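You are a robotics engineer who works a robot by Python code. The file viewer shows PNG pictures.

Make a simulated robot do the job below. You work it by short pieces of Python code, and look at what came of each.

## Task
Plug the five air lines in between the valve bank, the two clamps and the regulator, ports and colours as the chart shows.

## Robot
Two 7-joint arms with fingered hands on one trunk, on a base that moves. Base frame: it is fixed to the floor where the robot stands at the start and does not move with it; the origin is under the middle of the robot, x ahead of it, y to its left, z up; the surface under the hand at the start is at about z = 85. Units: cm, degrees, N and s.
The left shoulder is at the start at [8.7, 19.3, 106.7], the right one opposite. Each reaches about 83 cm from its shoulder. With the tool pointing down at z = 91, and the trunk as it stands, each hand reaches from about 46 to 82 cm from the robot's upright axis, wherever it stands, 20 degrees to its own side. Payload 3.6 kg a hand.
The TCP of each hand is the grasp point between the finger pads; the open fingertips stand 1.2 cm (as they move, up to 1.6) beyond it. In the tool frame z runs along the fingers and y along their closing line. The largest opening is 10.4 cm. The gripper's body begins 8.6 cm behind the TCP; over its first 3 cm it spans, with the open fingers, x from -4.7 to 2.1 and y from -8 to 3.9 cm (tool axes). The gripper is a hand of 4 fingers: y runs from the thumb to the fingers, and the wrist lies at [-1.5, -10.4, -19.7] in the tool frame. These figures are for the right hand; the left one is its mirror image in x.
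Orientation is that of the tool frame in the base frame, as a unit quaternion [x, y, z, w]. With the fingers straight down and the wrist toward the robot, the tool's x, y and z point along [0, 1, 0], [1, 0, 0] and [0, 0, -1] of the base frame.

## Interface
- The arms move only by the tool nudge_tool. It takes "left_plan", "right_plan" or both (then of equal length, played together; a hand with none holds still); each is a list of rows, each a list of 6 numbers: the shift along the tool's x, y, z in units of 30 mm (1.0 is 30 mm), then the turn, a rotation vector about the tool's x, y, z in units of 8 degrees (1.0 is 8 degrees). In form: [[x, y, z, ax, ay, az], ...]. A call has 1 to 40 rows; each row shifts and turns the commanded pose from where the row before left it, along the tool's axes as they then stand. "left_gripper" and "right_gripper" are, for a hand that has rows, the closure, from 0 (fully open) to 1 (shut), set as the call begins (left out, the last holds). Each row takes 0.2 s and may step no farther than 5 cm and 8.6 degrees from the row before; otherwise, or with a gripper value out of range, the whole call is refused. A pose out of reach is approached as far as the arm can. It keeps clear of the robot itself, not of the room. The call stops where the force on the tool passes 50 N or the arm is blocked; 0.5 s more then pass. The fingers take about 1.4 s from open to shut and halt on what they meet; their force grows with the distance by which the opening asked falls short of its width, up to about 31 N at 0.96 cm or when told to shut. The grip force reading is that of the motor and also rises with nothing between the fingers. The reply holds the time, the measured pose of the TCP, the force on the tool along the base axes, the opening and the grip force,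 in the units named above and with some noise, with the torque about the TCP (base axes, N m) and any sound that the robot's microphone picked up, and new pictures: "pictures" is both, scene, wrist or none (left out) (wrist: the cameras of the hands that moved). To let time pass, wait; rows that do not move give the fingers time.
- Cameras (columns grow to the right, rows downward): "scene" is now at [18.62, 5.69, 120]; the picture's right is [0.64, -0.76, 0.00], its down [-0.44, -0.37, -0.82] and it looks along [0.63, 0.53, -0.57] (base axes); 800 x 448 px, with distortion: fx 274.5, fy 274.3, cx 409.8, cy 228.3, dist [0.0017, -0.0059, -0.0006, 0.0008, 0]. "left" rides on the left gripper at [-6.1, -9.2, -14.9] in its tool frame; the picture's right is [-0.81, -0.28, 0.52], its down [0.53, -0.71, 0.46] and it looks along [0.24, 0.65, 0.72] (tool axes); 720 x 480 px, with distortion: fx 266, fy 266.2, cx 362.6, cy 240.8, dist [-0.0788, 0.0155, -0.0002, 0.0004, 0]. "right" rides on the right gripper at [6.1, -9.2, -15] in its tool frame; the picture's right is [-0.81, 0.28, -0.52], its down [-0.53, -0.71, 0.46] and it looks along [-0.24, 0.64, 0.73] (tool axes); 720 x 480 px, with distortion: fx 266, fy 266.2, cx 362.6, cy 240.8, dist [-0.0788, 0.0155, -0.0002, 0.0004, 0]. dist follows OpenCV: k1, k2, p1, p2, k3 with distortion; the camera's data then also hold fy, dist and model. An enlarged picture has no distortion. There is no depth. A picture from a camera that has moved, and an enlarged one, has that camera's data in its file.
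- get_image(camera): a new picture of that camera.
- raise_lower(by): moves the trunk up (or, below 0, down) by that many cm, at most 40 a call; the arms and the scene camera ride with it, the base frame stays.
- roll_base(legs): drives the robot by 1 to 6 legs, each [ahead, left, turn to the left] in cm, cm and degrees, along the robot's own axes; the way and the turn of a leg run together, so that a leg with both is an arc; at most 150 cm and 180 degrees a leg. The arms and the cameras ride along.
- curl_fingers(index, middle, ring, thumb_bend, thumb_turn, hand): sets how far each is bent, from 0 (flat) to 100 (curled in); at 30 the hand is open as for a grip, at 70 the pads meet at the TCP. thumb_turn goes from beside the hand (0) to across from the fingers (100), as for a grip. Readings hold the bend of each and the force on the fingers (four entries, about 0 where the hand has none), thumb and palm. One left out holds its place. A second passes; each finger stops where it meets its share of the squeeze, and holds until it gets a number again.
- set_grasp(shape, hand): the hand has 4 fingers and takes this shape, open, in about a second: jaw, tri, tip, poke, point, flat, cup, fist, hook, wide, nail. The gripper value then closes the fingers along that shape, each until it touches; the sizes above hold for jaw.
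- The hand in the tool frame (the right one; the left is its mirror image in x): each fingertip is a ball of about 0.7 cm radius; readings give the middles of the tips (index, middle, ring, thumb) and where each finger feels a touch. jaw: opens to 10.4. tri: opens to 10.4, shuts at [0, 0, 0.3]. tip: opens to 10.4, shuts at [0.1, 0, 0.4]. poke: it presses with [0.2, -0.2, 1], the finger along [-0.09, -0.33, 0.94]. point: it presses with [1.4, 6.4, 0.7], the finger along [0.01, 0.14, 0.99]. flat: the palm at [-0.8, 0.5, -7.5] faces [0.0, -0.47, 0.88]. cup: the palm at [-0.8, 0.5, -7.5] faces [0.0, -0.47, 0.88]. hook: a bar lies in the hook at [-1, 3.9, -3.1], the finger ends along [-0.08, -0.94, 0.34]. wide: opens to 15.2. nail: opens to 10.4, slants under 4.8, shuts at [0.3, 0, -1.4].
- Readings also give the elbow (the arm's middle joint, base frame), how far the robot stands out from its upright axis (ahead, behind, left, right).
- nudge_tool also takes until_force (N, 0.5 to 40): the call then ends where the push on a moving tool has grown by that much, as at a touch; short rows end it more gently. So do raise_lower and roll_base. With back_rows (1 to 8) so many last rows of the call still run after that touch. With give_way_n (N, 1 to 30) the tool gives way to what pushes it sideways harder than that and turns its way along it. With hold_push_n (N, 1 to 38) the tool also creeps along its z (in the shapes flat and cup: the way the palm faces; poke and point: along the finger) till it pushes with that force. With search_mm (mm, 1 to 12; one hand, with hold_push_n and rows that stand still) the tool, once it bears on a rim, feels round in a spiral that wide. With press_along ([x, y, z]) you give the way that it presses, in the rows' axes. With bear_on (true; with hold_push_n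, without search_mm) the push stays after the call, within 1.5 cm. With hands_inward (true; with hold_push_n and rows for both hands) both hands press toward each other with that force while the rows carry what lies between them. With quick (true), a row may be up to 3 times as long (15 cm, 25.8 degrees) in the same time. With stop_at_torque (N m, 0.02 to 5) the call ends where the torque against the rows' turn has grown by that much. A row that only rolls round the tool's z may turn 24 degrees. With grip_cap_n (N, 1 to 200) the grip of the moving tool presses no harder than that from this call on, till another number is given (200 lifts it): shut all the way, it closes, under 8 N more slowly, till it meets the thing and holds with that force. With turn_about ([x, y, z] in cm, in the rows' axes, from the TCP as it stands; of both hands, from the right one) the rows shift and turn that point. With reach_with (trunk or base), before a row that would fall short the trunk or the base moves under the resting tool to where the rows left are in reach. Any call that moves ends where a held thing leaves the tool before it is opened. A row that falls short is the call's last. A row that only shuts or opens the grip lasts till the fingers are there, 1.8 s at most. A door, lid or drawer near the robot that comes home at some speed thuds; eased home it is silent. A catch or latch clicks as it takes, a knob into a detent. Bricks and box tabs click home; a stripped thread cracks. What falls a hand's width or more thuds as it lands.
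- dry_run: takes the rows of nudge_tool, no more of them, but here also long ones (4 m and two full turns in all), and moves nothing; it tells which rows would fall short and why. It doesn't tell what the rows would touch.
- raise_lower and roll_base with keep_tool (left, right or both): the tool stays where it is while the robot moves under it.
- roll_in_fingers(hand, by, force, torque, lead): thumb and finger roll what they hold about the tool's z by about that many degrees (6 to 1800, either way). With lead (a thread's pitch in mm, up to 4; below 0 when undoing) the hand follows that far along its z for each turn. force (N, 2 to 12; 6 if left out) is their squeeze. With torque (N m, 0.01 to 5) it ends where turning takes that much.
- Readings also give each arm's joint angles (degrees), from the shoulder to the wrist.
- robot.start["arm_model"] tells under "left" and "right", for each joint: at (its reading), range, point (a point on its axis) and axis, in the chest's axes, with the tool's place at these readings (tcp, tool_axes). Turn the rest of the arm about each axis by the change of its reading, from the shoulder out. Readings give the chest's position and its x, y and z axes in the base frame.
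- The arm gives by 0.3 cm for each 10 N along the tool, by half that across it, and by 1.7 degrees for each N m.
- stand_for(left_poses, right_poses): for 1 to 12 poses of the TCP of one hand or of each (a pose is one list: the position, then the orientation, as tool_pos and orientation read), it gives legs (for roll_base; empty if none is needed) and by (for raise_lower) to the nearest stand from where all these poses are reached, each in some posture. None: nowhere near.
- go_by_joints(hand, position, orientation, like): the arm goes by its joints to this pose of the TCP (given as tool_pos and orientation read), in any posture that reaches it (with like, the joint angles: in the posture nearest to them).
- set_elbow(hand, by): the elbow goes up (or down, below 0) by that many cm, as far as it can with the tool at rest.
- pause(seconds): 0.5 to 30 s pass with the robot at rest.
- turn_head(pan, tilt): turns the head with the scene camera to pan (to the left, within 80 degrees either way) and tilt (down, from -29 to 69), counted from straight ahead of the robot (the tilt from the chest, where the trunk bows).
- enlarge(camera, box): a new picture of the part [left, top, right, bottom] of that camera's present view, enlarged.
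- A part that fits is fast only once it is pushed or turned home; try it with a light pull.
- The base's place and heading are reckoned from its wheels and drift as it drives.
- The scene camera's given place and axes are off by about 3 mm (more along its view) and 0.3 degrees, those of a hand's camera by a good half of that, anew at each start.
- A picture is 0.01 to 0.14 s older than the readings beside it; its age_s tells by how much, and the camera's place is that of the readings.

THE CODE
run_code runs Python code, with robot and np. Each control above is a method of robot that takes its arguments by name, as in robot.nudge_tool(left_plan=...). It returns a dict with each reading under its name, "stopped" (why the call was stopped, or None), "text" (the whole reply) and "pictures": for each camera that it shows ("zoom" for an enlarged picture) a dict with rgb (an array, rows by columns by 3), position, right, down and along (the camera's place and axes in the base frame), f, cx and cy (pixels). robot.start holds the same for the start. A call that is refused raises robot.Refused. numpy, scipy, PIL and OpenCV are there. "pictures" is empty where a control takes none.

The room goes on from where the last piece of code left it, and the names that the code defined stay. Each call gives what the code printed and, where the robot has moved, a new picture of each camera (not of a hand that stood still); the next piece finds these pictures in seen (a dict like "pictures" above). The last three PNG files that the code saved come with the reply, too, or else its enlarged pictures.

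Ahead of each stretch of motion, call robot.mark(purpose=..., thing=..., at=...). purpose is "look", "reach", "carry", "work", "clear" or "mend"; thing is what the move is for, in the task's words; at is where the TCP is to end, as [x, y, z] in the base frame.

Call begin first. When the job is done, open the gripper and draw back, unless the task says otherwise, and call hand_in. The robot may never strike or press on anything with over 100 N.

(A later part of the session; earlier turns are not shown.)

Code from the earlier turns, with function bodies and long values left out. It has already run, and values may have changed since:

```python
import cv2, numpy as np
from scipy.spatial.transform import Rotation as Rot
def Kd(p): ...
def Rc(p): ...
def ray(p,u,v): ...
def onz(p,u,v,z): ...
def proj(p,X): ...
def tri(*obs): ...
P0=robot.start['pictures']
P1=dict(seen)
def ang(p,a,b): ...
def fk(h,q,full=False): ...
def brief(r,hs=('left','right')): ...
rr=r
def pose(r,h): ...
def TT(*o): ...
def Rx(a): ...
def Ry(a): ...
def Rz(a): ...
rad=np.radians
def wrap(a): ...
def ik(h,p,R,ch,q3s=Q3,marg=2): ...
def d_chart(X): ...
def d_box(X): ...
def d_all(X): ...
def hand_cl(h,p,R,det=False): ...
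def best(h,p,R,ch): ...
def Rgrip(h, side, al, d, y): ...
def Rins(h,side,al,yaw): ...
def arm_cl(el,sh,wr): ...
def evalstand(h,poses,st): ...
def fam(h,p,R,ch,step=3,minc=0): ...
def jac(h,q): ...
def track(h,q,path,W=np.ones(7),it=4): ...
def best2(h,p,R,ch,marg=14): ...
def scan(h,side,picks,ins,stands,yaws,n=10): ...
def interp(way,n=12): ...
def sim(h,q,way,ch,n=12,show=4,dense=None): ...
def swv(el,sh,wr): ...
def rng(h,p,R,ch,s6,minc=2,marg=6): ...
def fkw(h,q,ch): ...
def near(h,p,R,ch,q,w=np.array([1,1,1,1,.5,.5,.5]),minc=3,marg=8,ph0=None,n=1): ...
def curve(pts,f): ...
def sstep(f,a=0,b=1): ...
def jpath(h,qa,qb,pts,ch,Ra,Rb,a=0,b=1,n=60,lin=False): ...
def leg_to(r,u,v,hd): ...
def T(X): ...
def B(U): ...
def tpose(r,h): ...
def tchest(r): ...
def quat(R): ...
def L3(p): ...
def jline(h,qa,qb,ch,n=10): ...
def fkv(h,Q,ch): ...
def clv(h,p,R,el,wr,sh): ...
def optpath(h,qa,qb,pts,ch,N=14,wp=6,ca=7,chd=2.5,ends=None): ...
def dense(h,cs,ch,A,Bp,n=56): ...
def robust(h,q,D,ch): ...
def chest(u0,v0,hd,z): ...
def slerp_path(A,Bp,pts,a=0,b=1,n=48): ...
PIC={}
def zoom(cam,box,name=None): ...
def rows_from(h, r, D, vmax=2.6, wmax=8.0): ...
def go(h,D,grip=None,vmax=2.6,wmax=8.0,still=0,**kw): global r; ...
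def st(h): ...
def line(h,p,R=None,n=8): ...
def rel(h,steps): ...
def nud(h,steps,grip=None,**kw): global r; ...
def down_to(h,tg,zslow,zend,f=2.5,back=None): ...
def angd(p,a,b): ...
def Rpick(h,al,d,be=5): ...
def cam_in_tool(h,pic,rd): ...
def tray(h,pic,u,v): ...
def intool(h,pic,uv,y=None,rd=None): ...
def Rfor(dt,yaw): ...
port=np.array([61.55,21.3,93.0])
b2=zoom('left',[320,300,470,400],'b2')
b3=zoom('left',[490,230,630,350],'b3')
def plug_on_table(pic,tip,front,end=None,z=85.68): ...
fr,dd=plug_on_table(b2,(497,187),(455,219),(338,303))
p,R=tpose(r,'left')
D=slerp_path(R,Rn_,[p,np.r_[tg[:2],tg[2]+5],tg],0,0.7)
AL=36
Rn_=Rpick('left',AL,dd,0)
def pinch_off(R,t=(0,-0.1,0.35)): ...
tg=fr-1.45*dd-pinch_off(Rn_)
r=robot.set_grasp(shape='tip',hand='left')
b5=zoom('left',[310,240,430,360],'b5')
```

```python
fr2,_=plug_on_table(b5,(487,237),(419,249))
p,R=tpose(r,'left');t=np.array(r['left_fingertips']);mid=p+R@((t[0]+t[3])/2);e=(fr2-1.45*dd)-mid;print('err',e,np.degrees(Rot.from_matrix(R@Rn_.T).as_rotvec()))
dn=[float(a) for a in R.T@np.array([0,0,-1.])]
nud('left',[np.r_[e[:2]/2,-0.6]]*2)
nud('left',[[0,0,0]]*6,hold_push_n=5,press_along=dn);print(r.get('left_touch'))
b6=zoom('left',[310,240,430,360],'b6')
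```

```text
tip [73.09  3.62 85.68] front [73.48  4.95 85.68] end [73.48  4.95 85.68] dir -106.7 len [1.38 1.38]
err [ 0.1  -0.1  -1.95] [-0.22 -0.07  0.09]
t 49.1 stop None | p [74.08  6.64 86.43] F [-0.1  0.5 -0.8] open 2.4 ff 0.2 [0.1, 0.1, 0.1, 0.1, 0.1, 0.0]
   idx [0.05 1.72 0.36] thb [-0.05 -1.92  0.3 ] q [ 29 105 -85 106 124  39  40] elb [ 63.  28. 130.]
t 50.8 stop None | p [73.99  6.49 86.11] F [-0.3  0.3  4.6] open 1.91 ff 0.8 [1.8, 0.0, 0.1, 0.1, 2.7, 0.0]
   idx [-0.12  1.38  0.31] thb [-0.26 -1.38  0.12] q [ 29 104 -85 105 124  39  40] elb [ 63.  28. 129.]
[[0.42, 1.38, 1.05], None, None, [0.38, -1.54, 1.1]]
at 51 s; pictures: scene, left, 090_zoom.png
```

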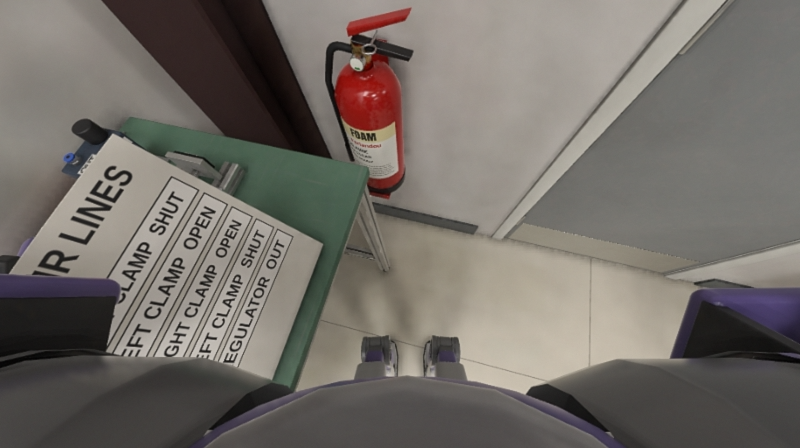

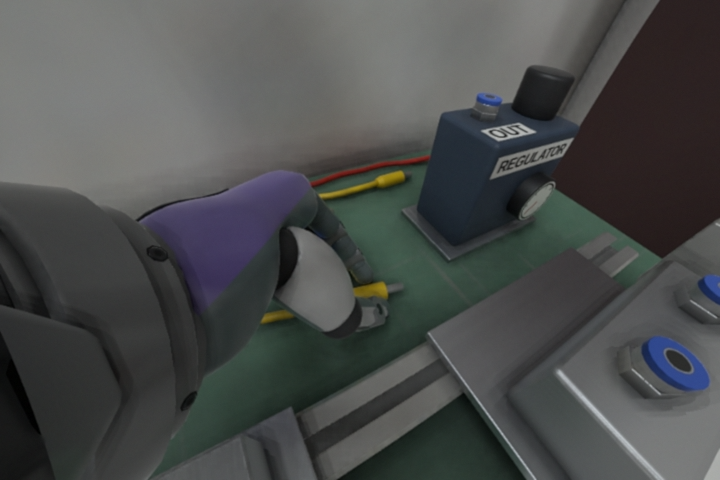

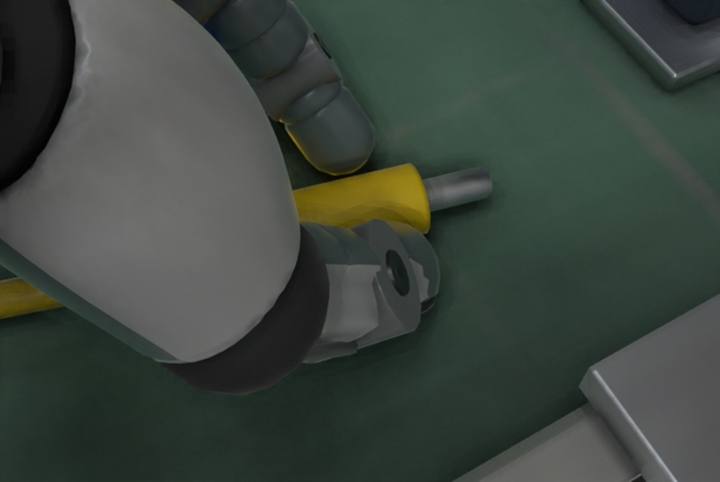

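```python
nud('left',[[0,0,0]]*4,grip=1.0,grip_cap_n=6,hold_push_n=5,press_along=dn);print(r.get('left_touch'))
b7=zoom('left',[310,240,430,360],'b7');rb7=r
robot.mark(purpose='carry',thing='yellow air line, right end, to valve bank port 4',at=L3([61.4,21.1,94.6]))
nud('left',[[0,0,0.4],[0,0,0.8],[0,0,0.8],[0,0,0.6]]);print(r.get('left_touch'))
b8=zoom('left',[310,240,430,360],'b8')
```

```text
t 52.4 stop None | p [74.02  6.51 86.1 ] F [-0.1 -0.4  4.1] open 1.26 ff 6.2 [5.2, 0.1, 0.1, 0.0, 5.8, 0.0]
   idx [-0.15  1.05  0.18] thb [-0.2  -1.14  0.25] q [ 29 104 -85 105 124  39  40] elb [ 63.  28. 129.]
[[-0.03, 0.74, 0.59], None, None, [0.02, -0.83, 0.56]]
t 53.7 stop None | p [74.04  6.47 88.44] F [-0.9  1.3  0.3] open 1.02 ff 2.8 [2.1, 0.0, 0.1, 0.1, 2.1, 0.0]
   idx [-0.07  1.07  0.36] thb [-0.1  -1.19  0.35] q [ 29 108 -85 109 125  38  40] elb [ 63.  28. 131.]
[[0.04, 0.65, 0.47], None, None, [0.0, -0.58, 0.49]]
at 54 s; pictures: scene, left, 093_zoom.png, 095_zoom.png
```

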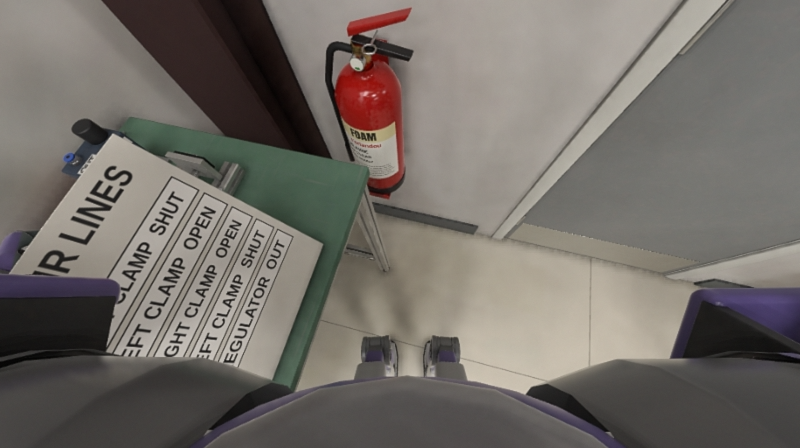

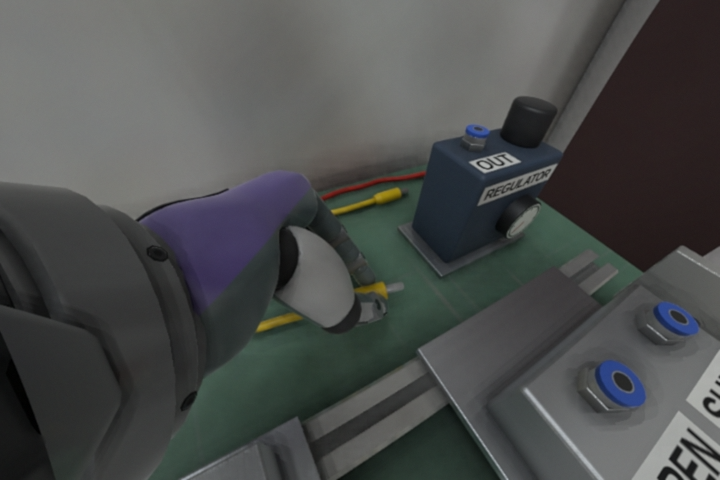

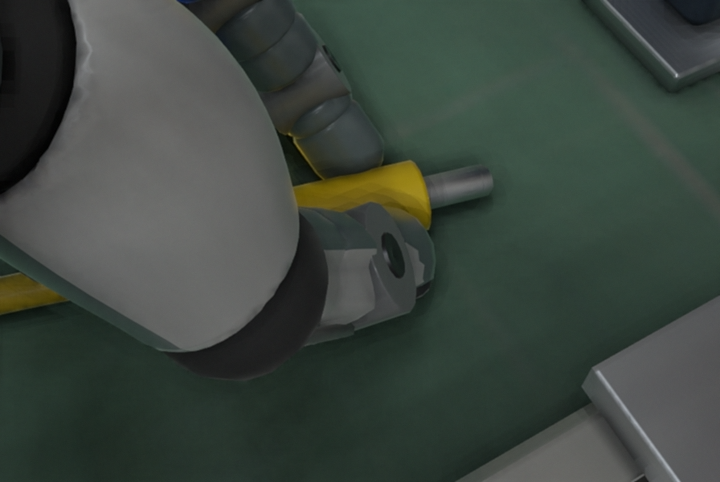

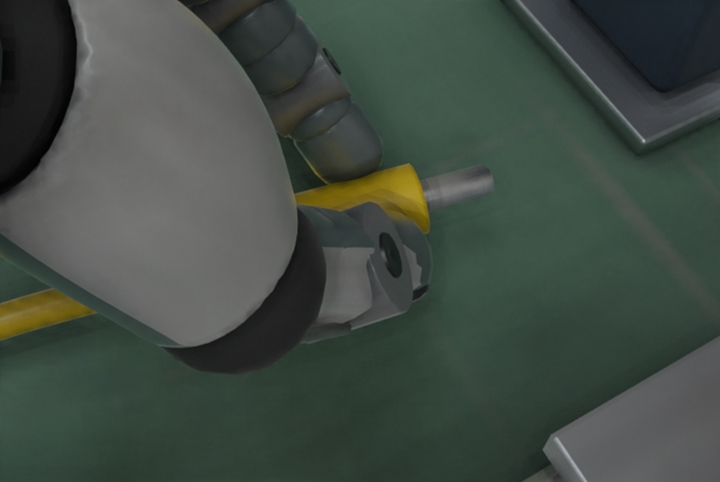

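```python
nud('left',[[0,0,0]]*5,grip=1.0,grip_cap_n=10);print(r.get('left_touch'),r['left_mean force'],r['left_bend'])
b9=zoom('left',[310,240,430,360],'b9')
```

```text
t 55.0 stop None | p [74.05  6.47 88.45] F [0.5 0.1 0. ] open 0.86 ff 4.2 [3.2, 0.0, 0.1, 0.0, 3.3, 0.0]
   idx [-0.07  1.07  0.36] thb [-0.21 -1.15  0.31] q [ 29 108 -85 109 125  38  40] elb [ 63.  28. 131.]
[[0.0, 0.6, 0.49], None, None, [-0.07, -0.56, 0.43]] [-0.18, 0.13, -0.21] [67.0, 99.0, 100.0, 68.0, 100.0]
at 55 s; pictures: scene, 098_zoom.png
```

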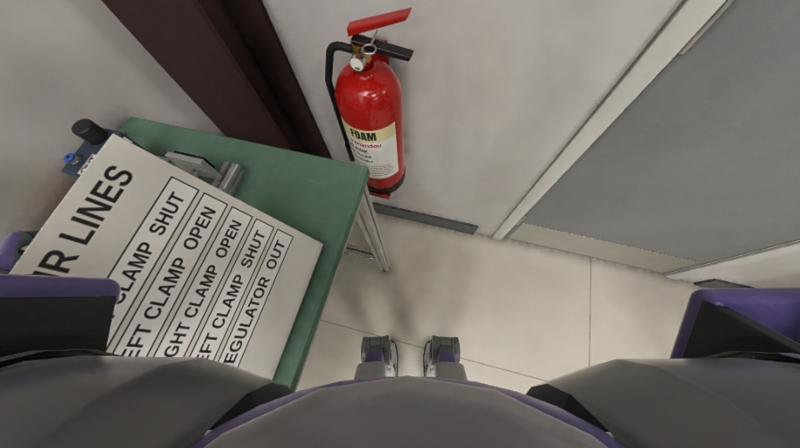

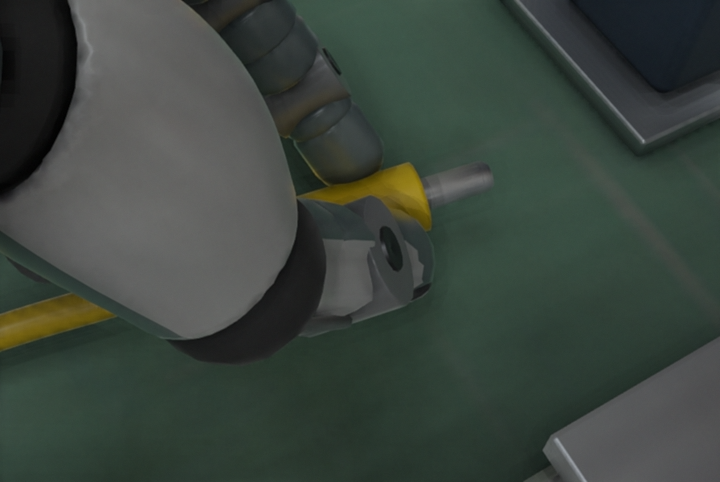

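```python
nud('left',[[0,0,0]]*3,grip=1.0,grip_cap_n=22);print(r.get('left_touch'),r['left_mean force'],r['left_bend'])
b10=zoom('left',[310,240,430,360],'b10')
```

```text
t 56.0 stop stopped in row 3 (left hand): the held thing left the tool; the commanded pose is now the measured one | p [74.04  6.47 88.45] F [-0.2  0.7 -0.7] open 0.0 ff 7.2 [0.0, 0.1, 0.0, 0.1, 0.1, 0.0]
   idx [-0.1   0.69  0.45] thb [ 0.01 -0.68  0.32] q [ 29 108 -85 109 125  38  40] elb [ 63.  28. 131.]
None [-0.04, 0.01, -0.06] [68.0, 93.0, 95.0, 70.0, 100.0]
at 56 s; pictures: scene, left, 101_zoom.png
```

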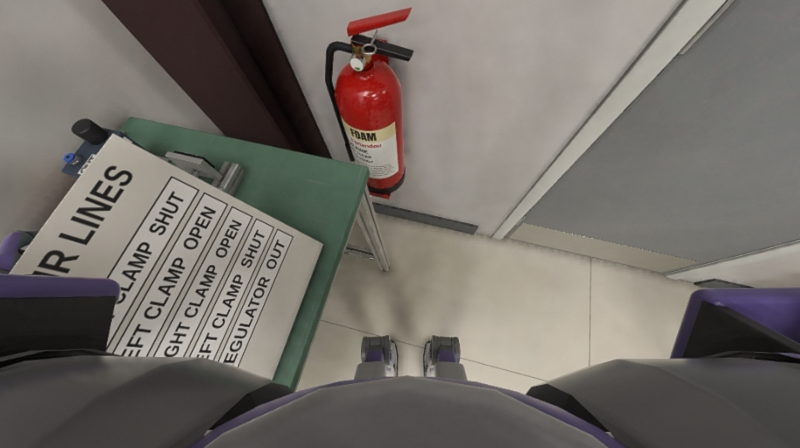

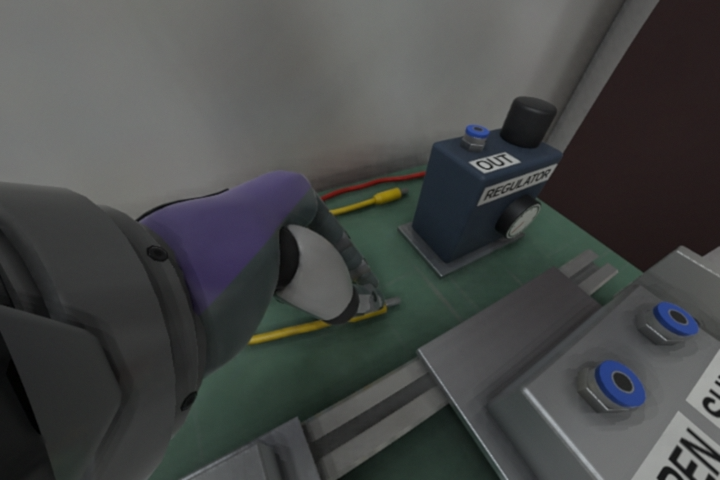

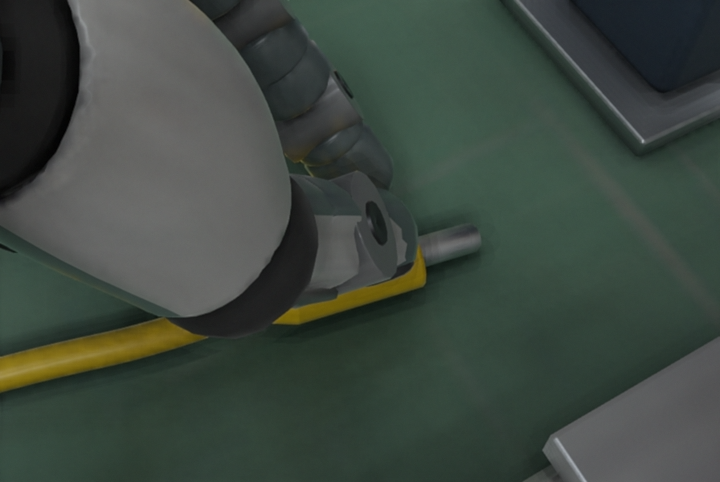

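```python
print('plate corner top',TT((b2,600,255),(b5,566,405),(b9,549,433)))
for zz in(87,88,88.4): print(zz,'rail edge',T(onz(b2,612,289,zz)),T(onz(b2,472,478,zz)))
fr,_=plug_on_table(b10,(480,236),(418,252))
print(T(onz(b10,276,313,85.68)))
zoom('left',[230,180,470,400],'b11')
```

```text
plate corner top (array([69.1 ,  5.72, 88.64]), [0.02, 0.04, 0.02])
87 rail edge [69.26  5.3  87.  ] [69.32  9.93 87.  ]
88 rail edge [68.84  5.87 88.  ] [68.9  10.29 88.  ]
88.4 rail edge [68.67  6.1  88.4 ] [68.73 10.44 88.4 ]
tip [73.54  3.28 85.68] front [73.82  4.6  85.68] end [73.82  4.6  85.68] dir -102.0 len [1.35 1.35]
[73.98  7.7  85.68]
at 56 s; pictures: 103_zoom.png
```

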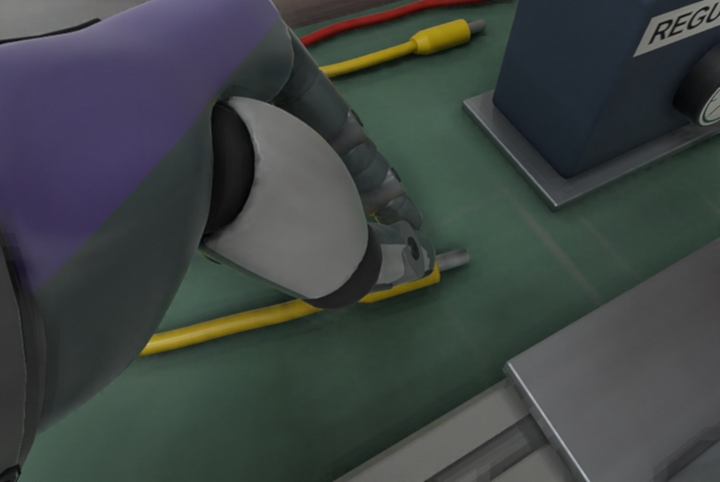

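```python
MOUNT={'left':(np.array([-6.1,-9.2,-14.9]),np.array([[-0.81,-0.28,0.52],[0.53,-0.71,0.46],[0.24,0.65,0.72]])),'right':(np.array([6.1,-9.2,-15.]),np.array([[-0.81,0.28,-0.52],[-0.53,-0.71,0.46],[-0.24,0.64,0.73]]))}
for h in MOUNT:
    os_=[];As=[]
    for rd,pic in((robot.start,P0[h]),(rr,P1[h])):
        o,A=cam_in_tool(h,pic,rd);os_.append(o);As.append(A)
    print(h,os_,As[0].T,As[1].T)
def tray(h,pic,uv):
    o,A=MOUNT[h];U,S_,Vt=np.linalg.svd(A);A=U@Vt
    w=A.T@np.array([(uv[0]-pic['cx'])/pic['f'],(uv[1]-pic['cy'])/pic['f'],1.]);return o,w/np.linalg.norm(w)
def tplane(h,pic,uv,ax,val):
    o,w=tray(h,pic,uv);return o+w*(val-o[ax])/w[ax]
b4=PIC['b4']
print('nail thumb IP',tplane('left',b4,(420,440),0,-1.0),'tip',tplane('left',b4,(367,345),0,-0.2),'idx tip',tplane('left',b4,(318,183),0,-0.2),'idx DIP',tplane('left',b4,(312,110),0,-0.9),'PIP',tplane('left',b4,(252,15),0,-0.9))
print('tip thumb IP',tplane('left',b9,(391,247),0,-0.95),'idx tip',tplane('left',b9,(347,148),0,-0.07),'idx DIP',tplane('left',b9,(332,60),0,-0.8))
```

```text
left [array([ -6.14,  -9.21, -14.97]), array([ -6.11,  -9.35, -14.93])] [[-0.81 -0.28  0.52]
 [ 0.54 -0.71  0.45]
 [ 0.24  0.64  0.72]] [[-0.81 -0.28  0.52]
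 [ 0.53 -0.71  0.45]
 [ 0.24  0.64  0.72]]
right [array([  6.17,  -9.07, -14.87]), array([  6.23,  -9.13, -14.97])] [[-0.81  0.28 -0.52]
 [-0.53 -0.71  0.45]
 [-0.24  0.64  0.73]] [[-0.81  0.27 -0.52]
 [-0.53 -0.72  0.45]
 [-0.25  0.64  0.73]]
nail thumb IP [-1.   -4.19 -2.12] tip [-0.2  -1.67 -1.1 ] idx tip [-0.2   2.63 -0.87] idx DIP [-0.9   4.06 -1.5 ] PIP [-0.9   6.15 -3.12]
tip thumb IP [-0.95 -1.61 -0.98] idx tip [-0.07  1.74  0.98] idx DIP [-0.8   2.87 -0.11]
at 56 s; pictures: none, as the robot has not moved
```

```python
dd=np.array([np.cos(rad(-102.5)),np.sin(rad(-102.5)),0]);AL=30
Rn_=Rpick('left',AL,dd,0);NP=np.array([-0.2,-0.06,-1.46])
tg=fr-1.45*dd-Rn_@NP+[0.15,0,0];print(tg)
robot.mark(purpose='mend',thing='yellow air line, right end (pick it up with the nail pinch)',at=L3(tg))
go('left',line('left',np.r_[tg[:2],91.0],Rn_),vmax=2.0)
r=robot.set_grasp(shape='nail',hand='left')
go('left',line('left',tg+[0,0,3.8],Rn_),grip=0.78,grip_cap_n=5,vmax=0.6,still=1)
go('left',line('left',tg+[0,0,1.5],Rn_),vmax=0.8)
c1=zoom('left',[300,230,430,370],'c1');print(r['left_fingertips'])
```

```text
[74.22  5.46 84.32]
t 56.9 stop None | p [74.19  5.61 90.98] F [-0.1  0.1 -0.3] open 0.0 ff 21.5 [0.1, 0.0, 0.0, 0.0, 0.0, 0.0]
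   idx [-0.23  0.29  0.37] thb [ 0.19 -0.43  0.24] q [ 26 114 -76 114 140  33  26] elb [ 62.  27. 135.]
t 60.0 stop None | p [74.33  5.37 88.21] F [0.6 0.  0.4] open 2.31 ff 0.0 [0.1, 0.0, 0.0, 0.1, 0.1, 0.0]
   idx [-0.35  1.91 -1.33] thb [-0.21 -2.   -1.53] q [ 24 109 -75 111 141  34  24] elb [ 63.  26. 132.]
t 61.3 stop None | p [74.04  5.42 85.8 ] F [0.  0.  1.3] open 2.32 ff 0.1 [0.1, 0.0, 0.0, 0.0, 0.1, 0.0]
   idx [-0.38  1.94 -1.44] thb [-0.31 -1.91 -1.46] q [ 23 105 -76 108 141  35  23] elb [ 63.  27. 130.]
[[-0.38, 1.94, -1.44], [0.91, -0.39, -4.69], [2.46, -0.75, -5.48], [-0.31, -1.91, -1.46]]
at 61 s; pictures: scene, left, 108_zoom.png
```

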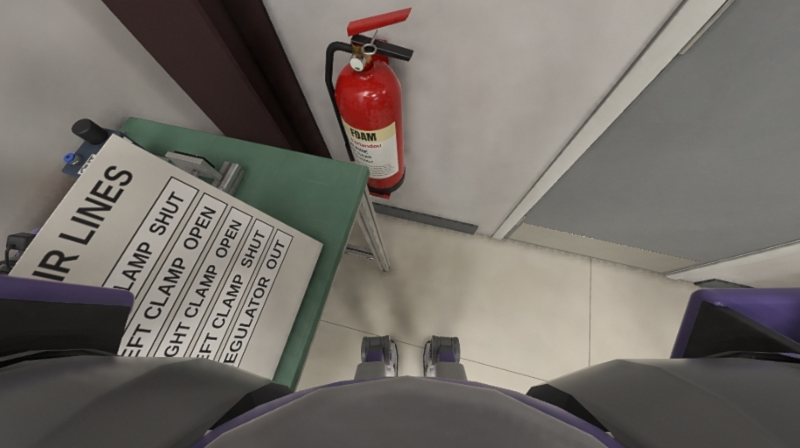

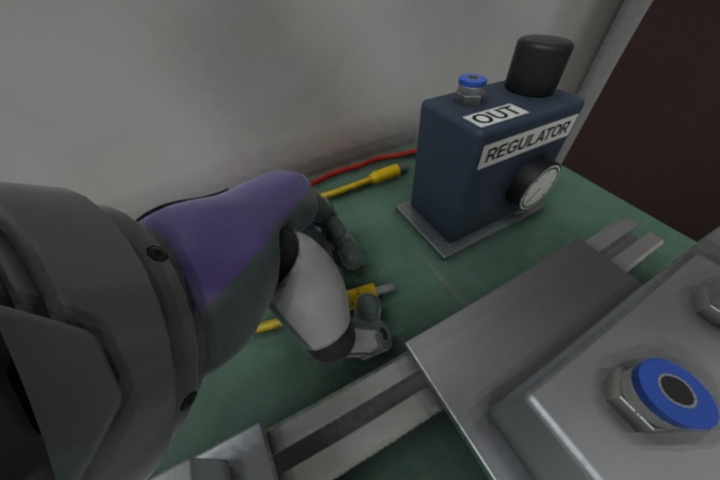

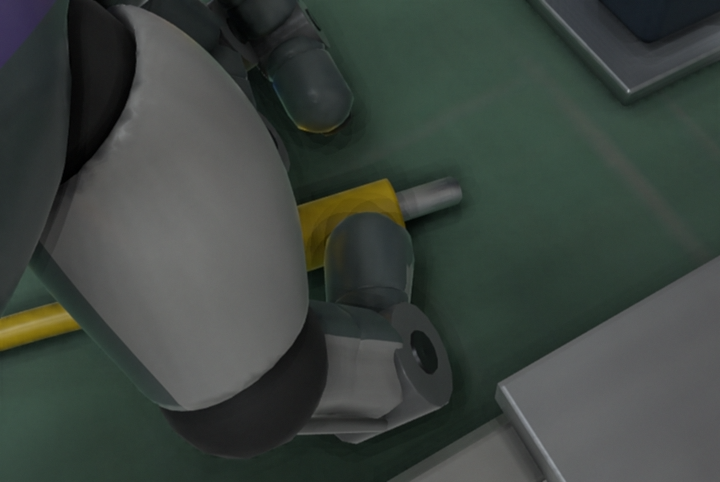

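```python
fr2,_=plug_on_table(c1,(461,189),(394,207))
p,R=tpose(r,'left');t=np.array(r['left_fingertips']);mid=p+R@((t[0]+t[3])/2);e=(fr2-1.45*dd)-mid;print('err',e)
dn=[float(a) for a in R.T@np.array([0,0,-1.])]
nud('left',[np.r_[e[:2]+[0.1,0],-0.7]]+[[0,0,0]]*6,hold_push_n=3,press_along=dn);print(r.get('left_touch'),r['left_fingertips'])
c2=zoom('left',[300,230,430,370],'c2')
```

```text
tip [73.48  3.27 85.68] front [73.81  4.69 85.68] end [73.81  4.69 85.68] dir -103.0 len [1.45 1.45]
err [-0.02  0.28 -1.55]
t 63.2 stop None | p [74.24  5.61 84.43] F [-0.4 -0.6  4.1] open 2.36 ff 0.0 [1.1, 0.8, 0.0, 0.1, 1.9, 0.1]
   idx [-0.38  1.94 -1.44] thb [-0.31 -1.91 -1.46] q [ 23 103 -76 106 140  36  24] elb [ 63.  27. 129.]
[[0.29, 2.23, -0.79], [1.03, -0.08, -2.34], None, [0.11, -2.21, -0.77]] [[-0.38, 1.94, -1.44], [0.91, -0.39, -4.69], [2.46, -0.75, -5.48], [-0.31, -1.91, -1.46]]
at 63 s; pictures: scene, left, 111_zoom.png
```

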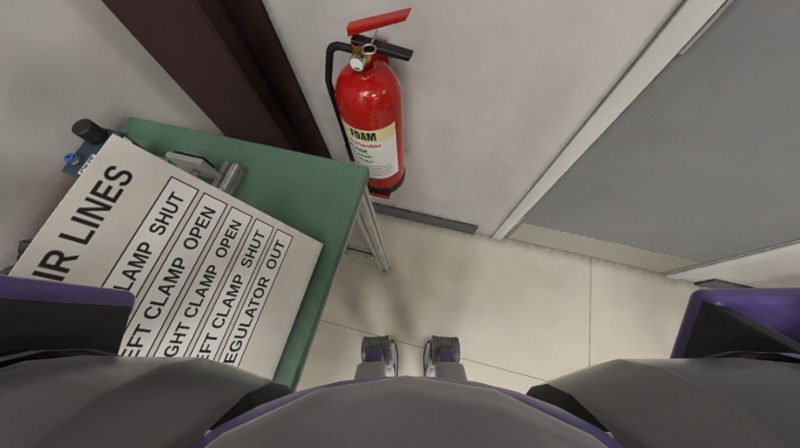

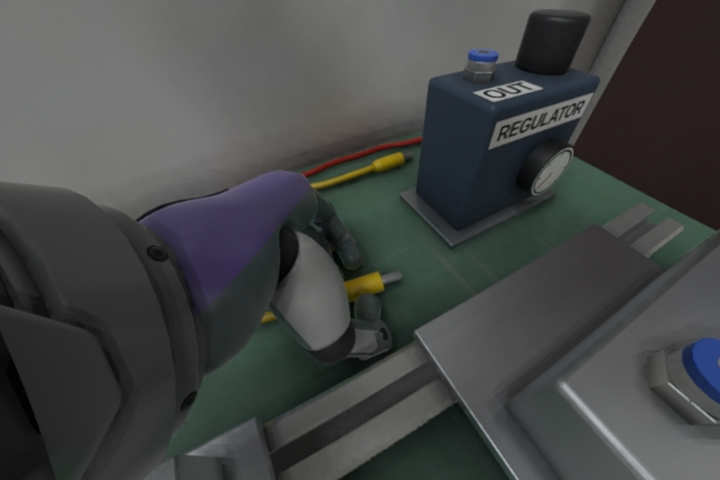

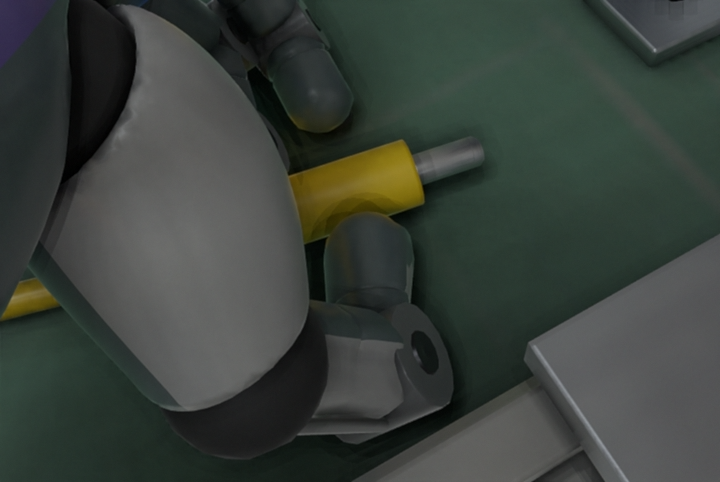

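```python
nud('left',[[0,0,0]]*5,grip=1.0,grip_cap_n=5,hold_push_n=3,press_along=dn);print(r.get('left_touch'),r['left_fingertips'],r['left_bend'])
c3=zoom('left',[300,230,430,370],'c3')
```

```text
t 65.0 stop None | p [74.05  5.71 84.35] F [-1.4  0.7  4.1] open 0.58 ff 4.6 [9.7, 0.0, 0.0, 0.0, 9.3, 0.0]
   idx [-0.36  0.84 -1.27] thb [-0.32 -1.48 -1.49] q [ 23 103 -76 106 140  36  24] elb [ 64.  27. 129.]
[[-0.3, 0.44, -1.09], None, None, [-0.22, -1.04, -1.5]] [[-0.36, 0.84, -1.27], [0.95, -0.46, -5.0], [2.46, -0.71, -5.81], [-0.32, -1.48, -1.49]] [75.0, 95.0, 97.0, 50.0, 100.0]
at 65 s; pictures: scene, left, 114_zoom.png
```

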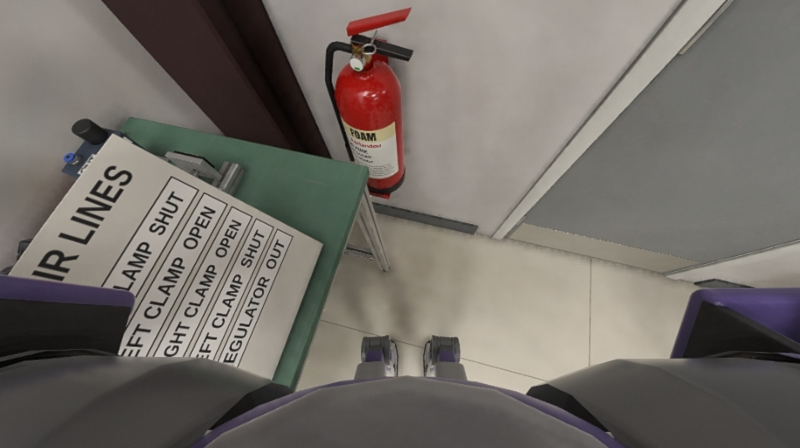

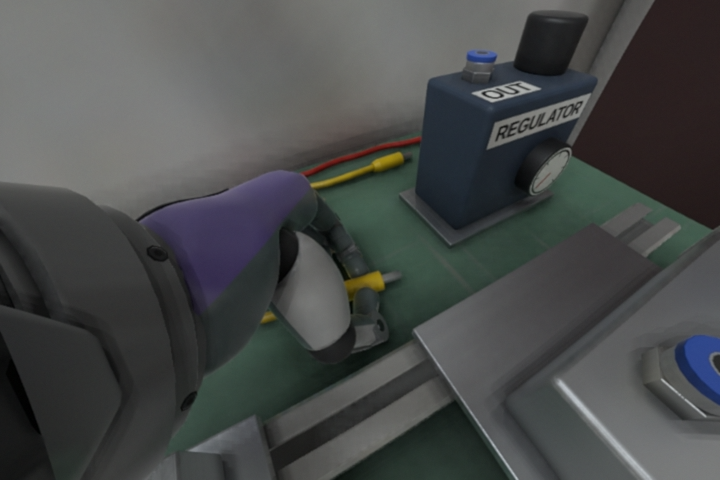

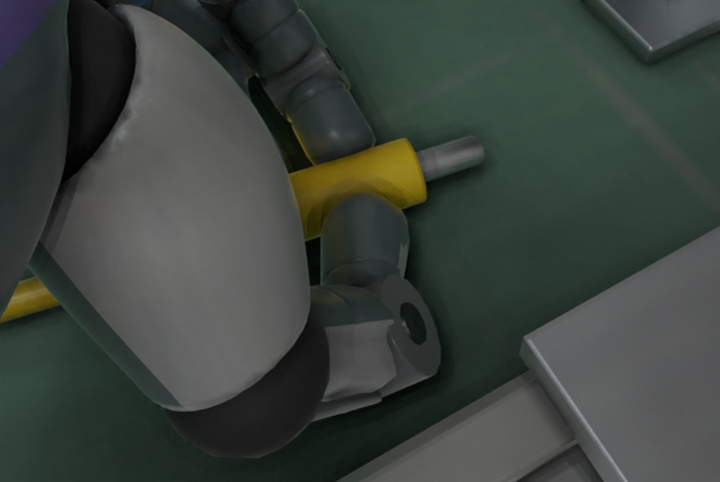

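```python
rc3=r
robot.mark(purpose='carry',thing='yellow air line, right end, to valve bank port 4',at=L3([61.4,21.1,94.0]))
nud('left',[[0.1,0,0.4],[0.2,0,0.8],[0.2,0,0.8],[0.1,0,0.8]]+[[0,0,0]]*2);print(r.get('left_touch'),r['left_fingertips'],r['left_bend'],r.get('left_mean force'))
c4=zoom('left',[300,230,430,370],'c4')
```

```text
t 66.4 stop None | p [74.95  5.69 87.19] F [-0.  -0.2  0.1] open 0.45 ff 2.9 [5.5, 0.0, 0.0, 0.1, 5.5, 0.0]
   idx [-0.43  0.75 -1.17] thb [-0.28 -1.5  -1.37] q [ 24 108 -76 108 139  34  26] elb [ 63.  26. 131.]
[[-0.43, 0.41, -1.04], None, None, [-0.16, -0.96, -1.24]] [[-0.43, 0.75, -1.17], [0.87, -0.34, -5.43], [2.47, -0.63, -6.25], [-0.28, -1.5, -1.37]] [75.0, 98.0, 99.0, 50.0, 100.0] [-0.07, 0.33, -0.25]
at 67 s; pictures: scene, left, 117_zoom.png
```

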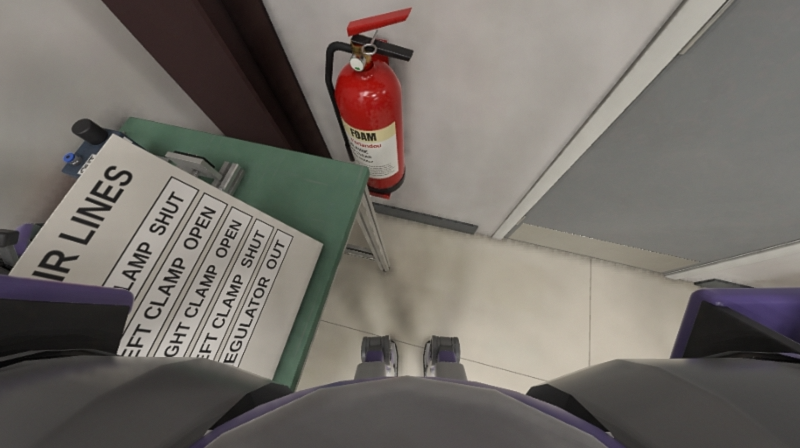

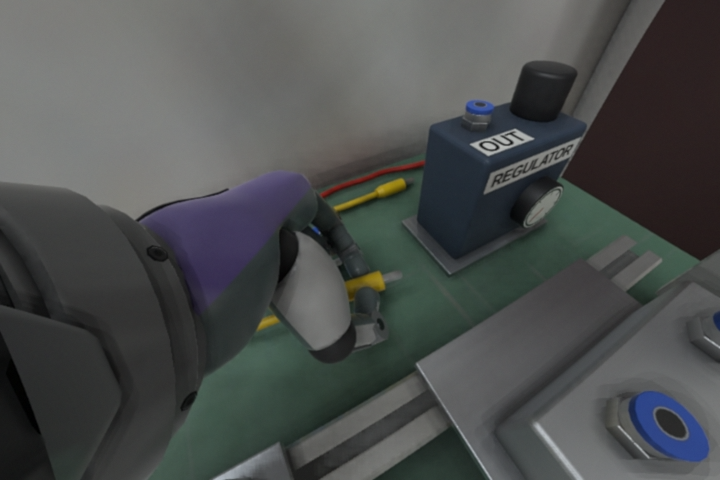

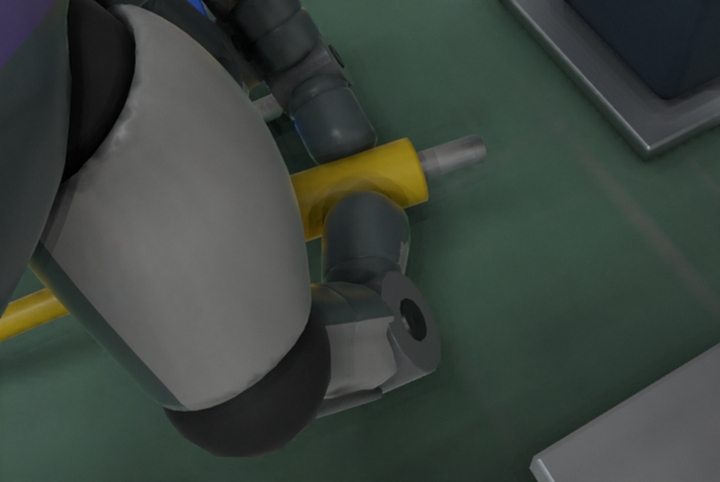

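```python
nud('left',[[0,0,0]]*5,grip=1.0,grip_cap_n=9);print(r.get('left_touch'),r['left_fingertips'],r['left_bend'],r.get('left_mean force'))
c5=zoom('left',[300,230,430,370],'c5')
```

```text
t 67.6 stop None | p [74.94  5.7  87.17] F [-0.5  0.2 -0.2] open 0.49 ff 4.3 [6.0, 0.1, 0.0, 0.0, 6.1, 0.0]
   idx [-0.43  0.75 -1.17] thb [-0.33 -1.43 -1.57] q [ 24 107 -76 108 139  34  26] elb [ 63.  26. 131.]
[[-0.4, 0.37, -1.07], None, None, [-0.18, -0.92, -1.28]] [[-0.43, 0.75, -1.17], [0.86, -0.37, -5.55], [2.52, -0.58, -6.27], [-0.33, -1.43, -1.57]] [75.0, 98.0, 100.0, 50.0, 100.0] [-0.14, 0.31, -0.27]
at 68 s; pictures: scene, 120_zoom.png
```

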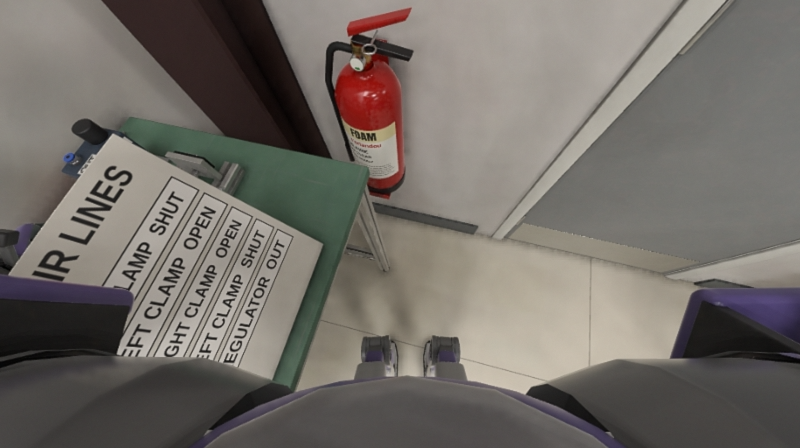

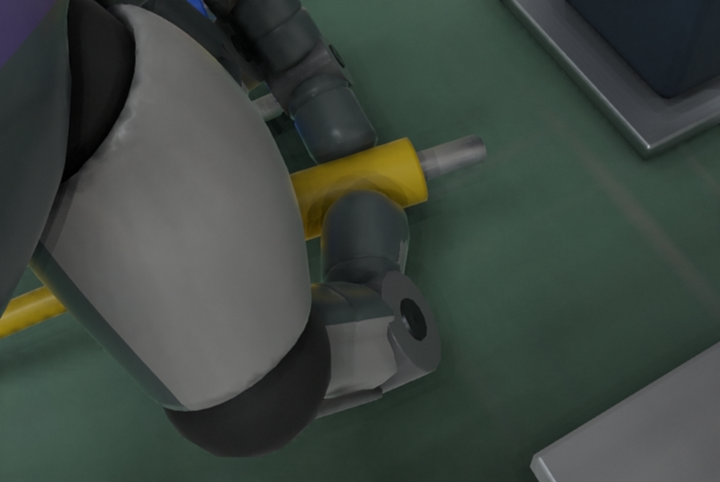

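```python
HS=np.array([[6.5,-10.2,-16.1,2.2],[6.9,-11.5,-18,1.2],[3.5,-8.3,-15.2,1],[-1.5,-10.4,-19.7,4.8],[-1.5,-6.6,-14.6,4.0],[-1.2,-3.8,-11.8,3.3],[-1,-0.5,-9.5,2.8],[-1,2,-8,2.3],[0,-2.8,-7,1.7],[0.25,-4.0,-2.5,1.1],[0.3,4.2,-4,1.1],[0.3,2.6,-2.1,0.9],[-2.6,3.2,-4.3,1.],[-2.6,0,-4.5,0.95],[-0.9,3.4,-3.6,1],[-0.9,0.3,-3.7,0.9]])
def to_tool(h,pic,rd,uv,z=85.68):
    # point of a plug that lies on the table, in the tool frame (through the fixed camera mount)
    p,R=pose(rd,h);o,w=tray(h,pic,uv);ow=p+R@o;ww=R@w;return o+w*(z-ow[2])/ww[2]
tipT=to_tool('left',c3,rc3,(484,148));frT=to_tool('left',c3,rc3,(419,168));print(tipT,frT,(tipT-frT)/np.linalg.norm(tipT-frT))
dT=np.array([-np.cos(rad(30)),0,np.sin(rad(30))])
ch=tchest(r);p,R=tpose(r,'left')
for yw in(-130,-140,-150,-165):
    Ri=Rfor(dT,yw);seat=port-Ri@frT;print(yw,np.round(hand_cl('left',seat,Ri,True),1),rng('left',seat,Ri,ch,1))
Ri=Rfor(dT,-142);hov=port+[0,0,2.2]-Ri@tipT;print(hov)
D=slerp_path(R,Ri,[p,p+[-0.3,0.5,5],np.r_[(p*0.5+hov*0.5)[:2],hov[2]+0.3],hov],0.1,1)
robust('left',np.array(r['left_joint angles']),D+interp([(hov,Ri),(hov-[0,0,3.6],Ri)],4),ch)
```

```text
[-2.82 -0.09  0.08] [-1.64 -0.14 -0.59] [-0.87  0.04  0.49]
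-130 [3.3 5.7 5.7 3.7 6.  5.2 4.8 4.8 2.9 0.6 2.8 1.3 4.7 4.5 3.3 2.7] (np.float64(32.67287276169978), array([ -5.93, 105.79, -96.  , 118.75,  82.79,  97.03, -86.14,  63.67,  24.87, 129.67]))
-140 [3.5 4.5 5.2 6.4 5.6 4.7 4.4 4.7 2.7 0.2 2.8 1.5 4.8 4.5 3.4 2.7] (np.float64(57.39751224146022), array([   2.7 ,  106.73, -102.  ,  112.92,   73.17,   93.  ,  -83.98,   63.35,   25.75,  130.57]))
-150 [ 3.6  4.4  4.9  7.4  5.   4.6  4.1  4.5  2.7 -0.   2.8  1.6  4.9  4.5  3.5  2.7] (np.float64(88.23865727904999), array([  0.6 , 107.  , -99.  , 107.16,  65.34,  92.52, -82.39,  63.42,  25.35, 130.58]))
-165 [ 2.9  5.9  3.9  6.9  4.6  3.9  3.8  4.   2.2 -0.   2.8  1.7  5.   4.5  3.6  2.7] (np.float64(91.9973419366055), array([  1.46, 107.34, -96.  ,  98.9 ,  52.64,  91.27, -79.49,  63.41,  25.24, 130.71]))
[62.31 20.19 97.68]
  end [  16  108 -111  112   69   89  -82] [ 63.  27. 131.] min arm 5.2 hand 0.1 maxerr [0. 0.]
  end [  21  109 -115  112   68   87  -81] [ 62.  28. 132.] min arm 5.1 hand 0.1 maxerr [0. 0.]
  end [  35  111 -124  112   64   82  -79] [ 61.  31. 133.] min arm 4.8 hand 0.1 maxerr [0. 0.]
at 68 s; pictures: none, as the robot has not moved
```

```python
go('left',D,vmax=1.4,wmax=5.5)
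print(r.get('left_touch'),r['text'][-200:])
d1=zoom('left',[320,220,470,340],'d1')
```

```text
t 74.7 stop None | p [62.16 20.17 97.53] F [-0.2  1.1 -0.1] open 0.36 ff 3.4 [7.0, 0.0, 0.0, 0.0, 7.5, 0.0]
   idx [-0.4   0.8  -1.37] thb [-0.25 -1.47 -1.37] q [  14  114 -112  115   67   91  -81] elb [ 62.  27. 135.]
[[-0.28, 0.28, -0.82], None, None, [-0.24, -0.96, -1.03]] ]
stands out: [48.7, 26.0, 58.4, 30.0]
chest position: [11.38, 18.67, 125.13]
chest axes: [[0.3418, -0.8729, -0.3483], [0.9312, 0.3646, 0.0001], [0.1269, -0.3243, 0.9374]]
head pan, tilt: [-0.1, 68.8]
at 75 s; pictures: scene, left, 123_zoom.png
```

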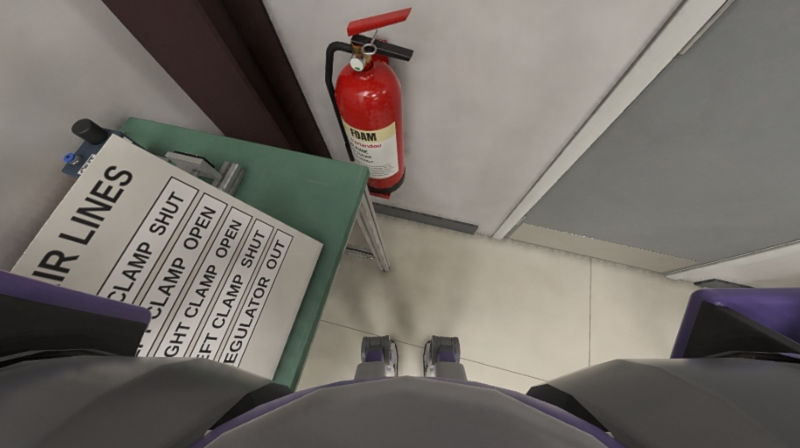

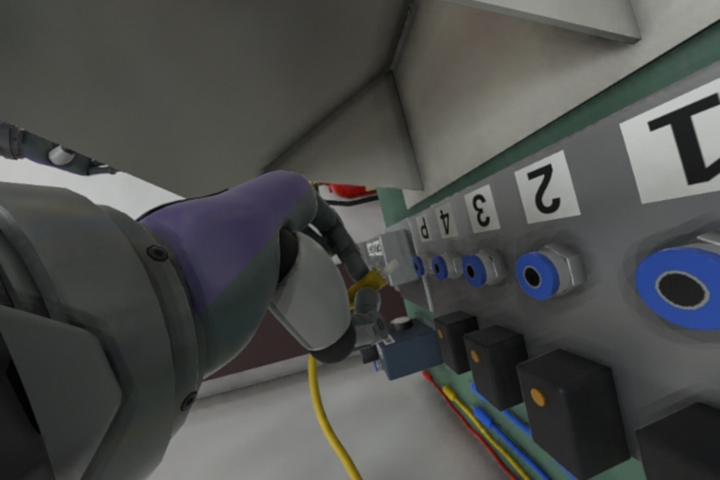

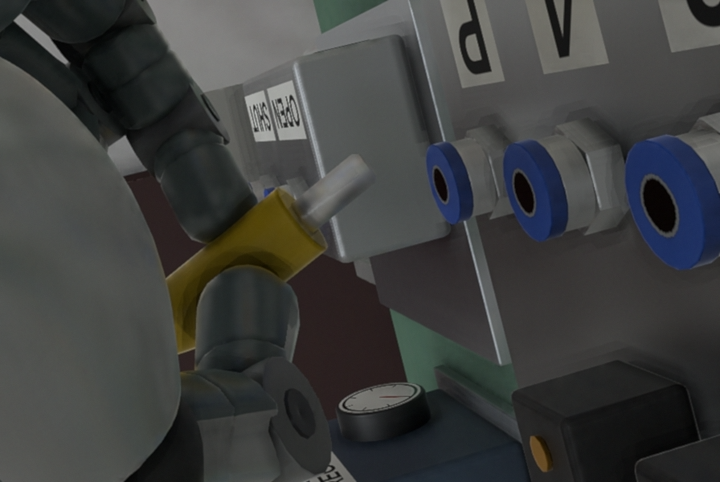

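```python
d2=zoom('left',[340,245,410,315],'d2')
d3=zoom('left',[400,230,580,330],'d3')
zoom('left',[240,300,480,480],'d4')
```

```text
at 75 s; pictures: 125_zoom.png, 126_zoom.png, 127_zoom.png
```

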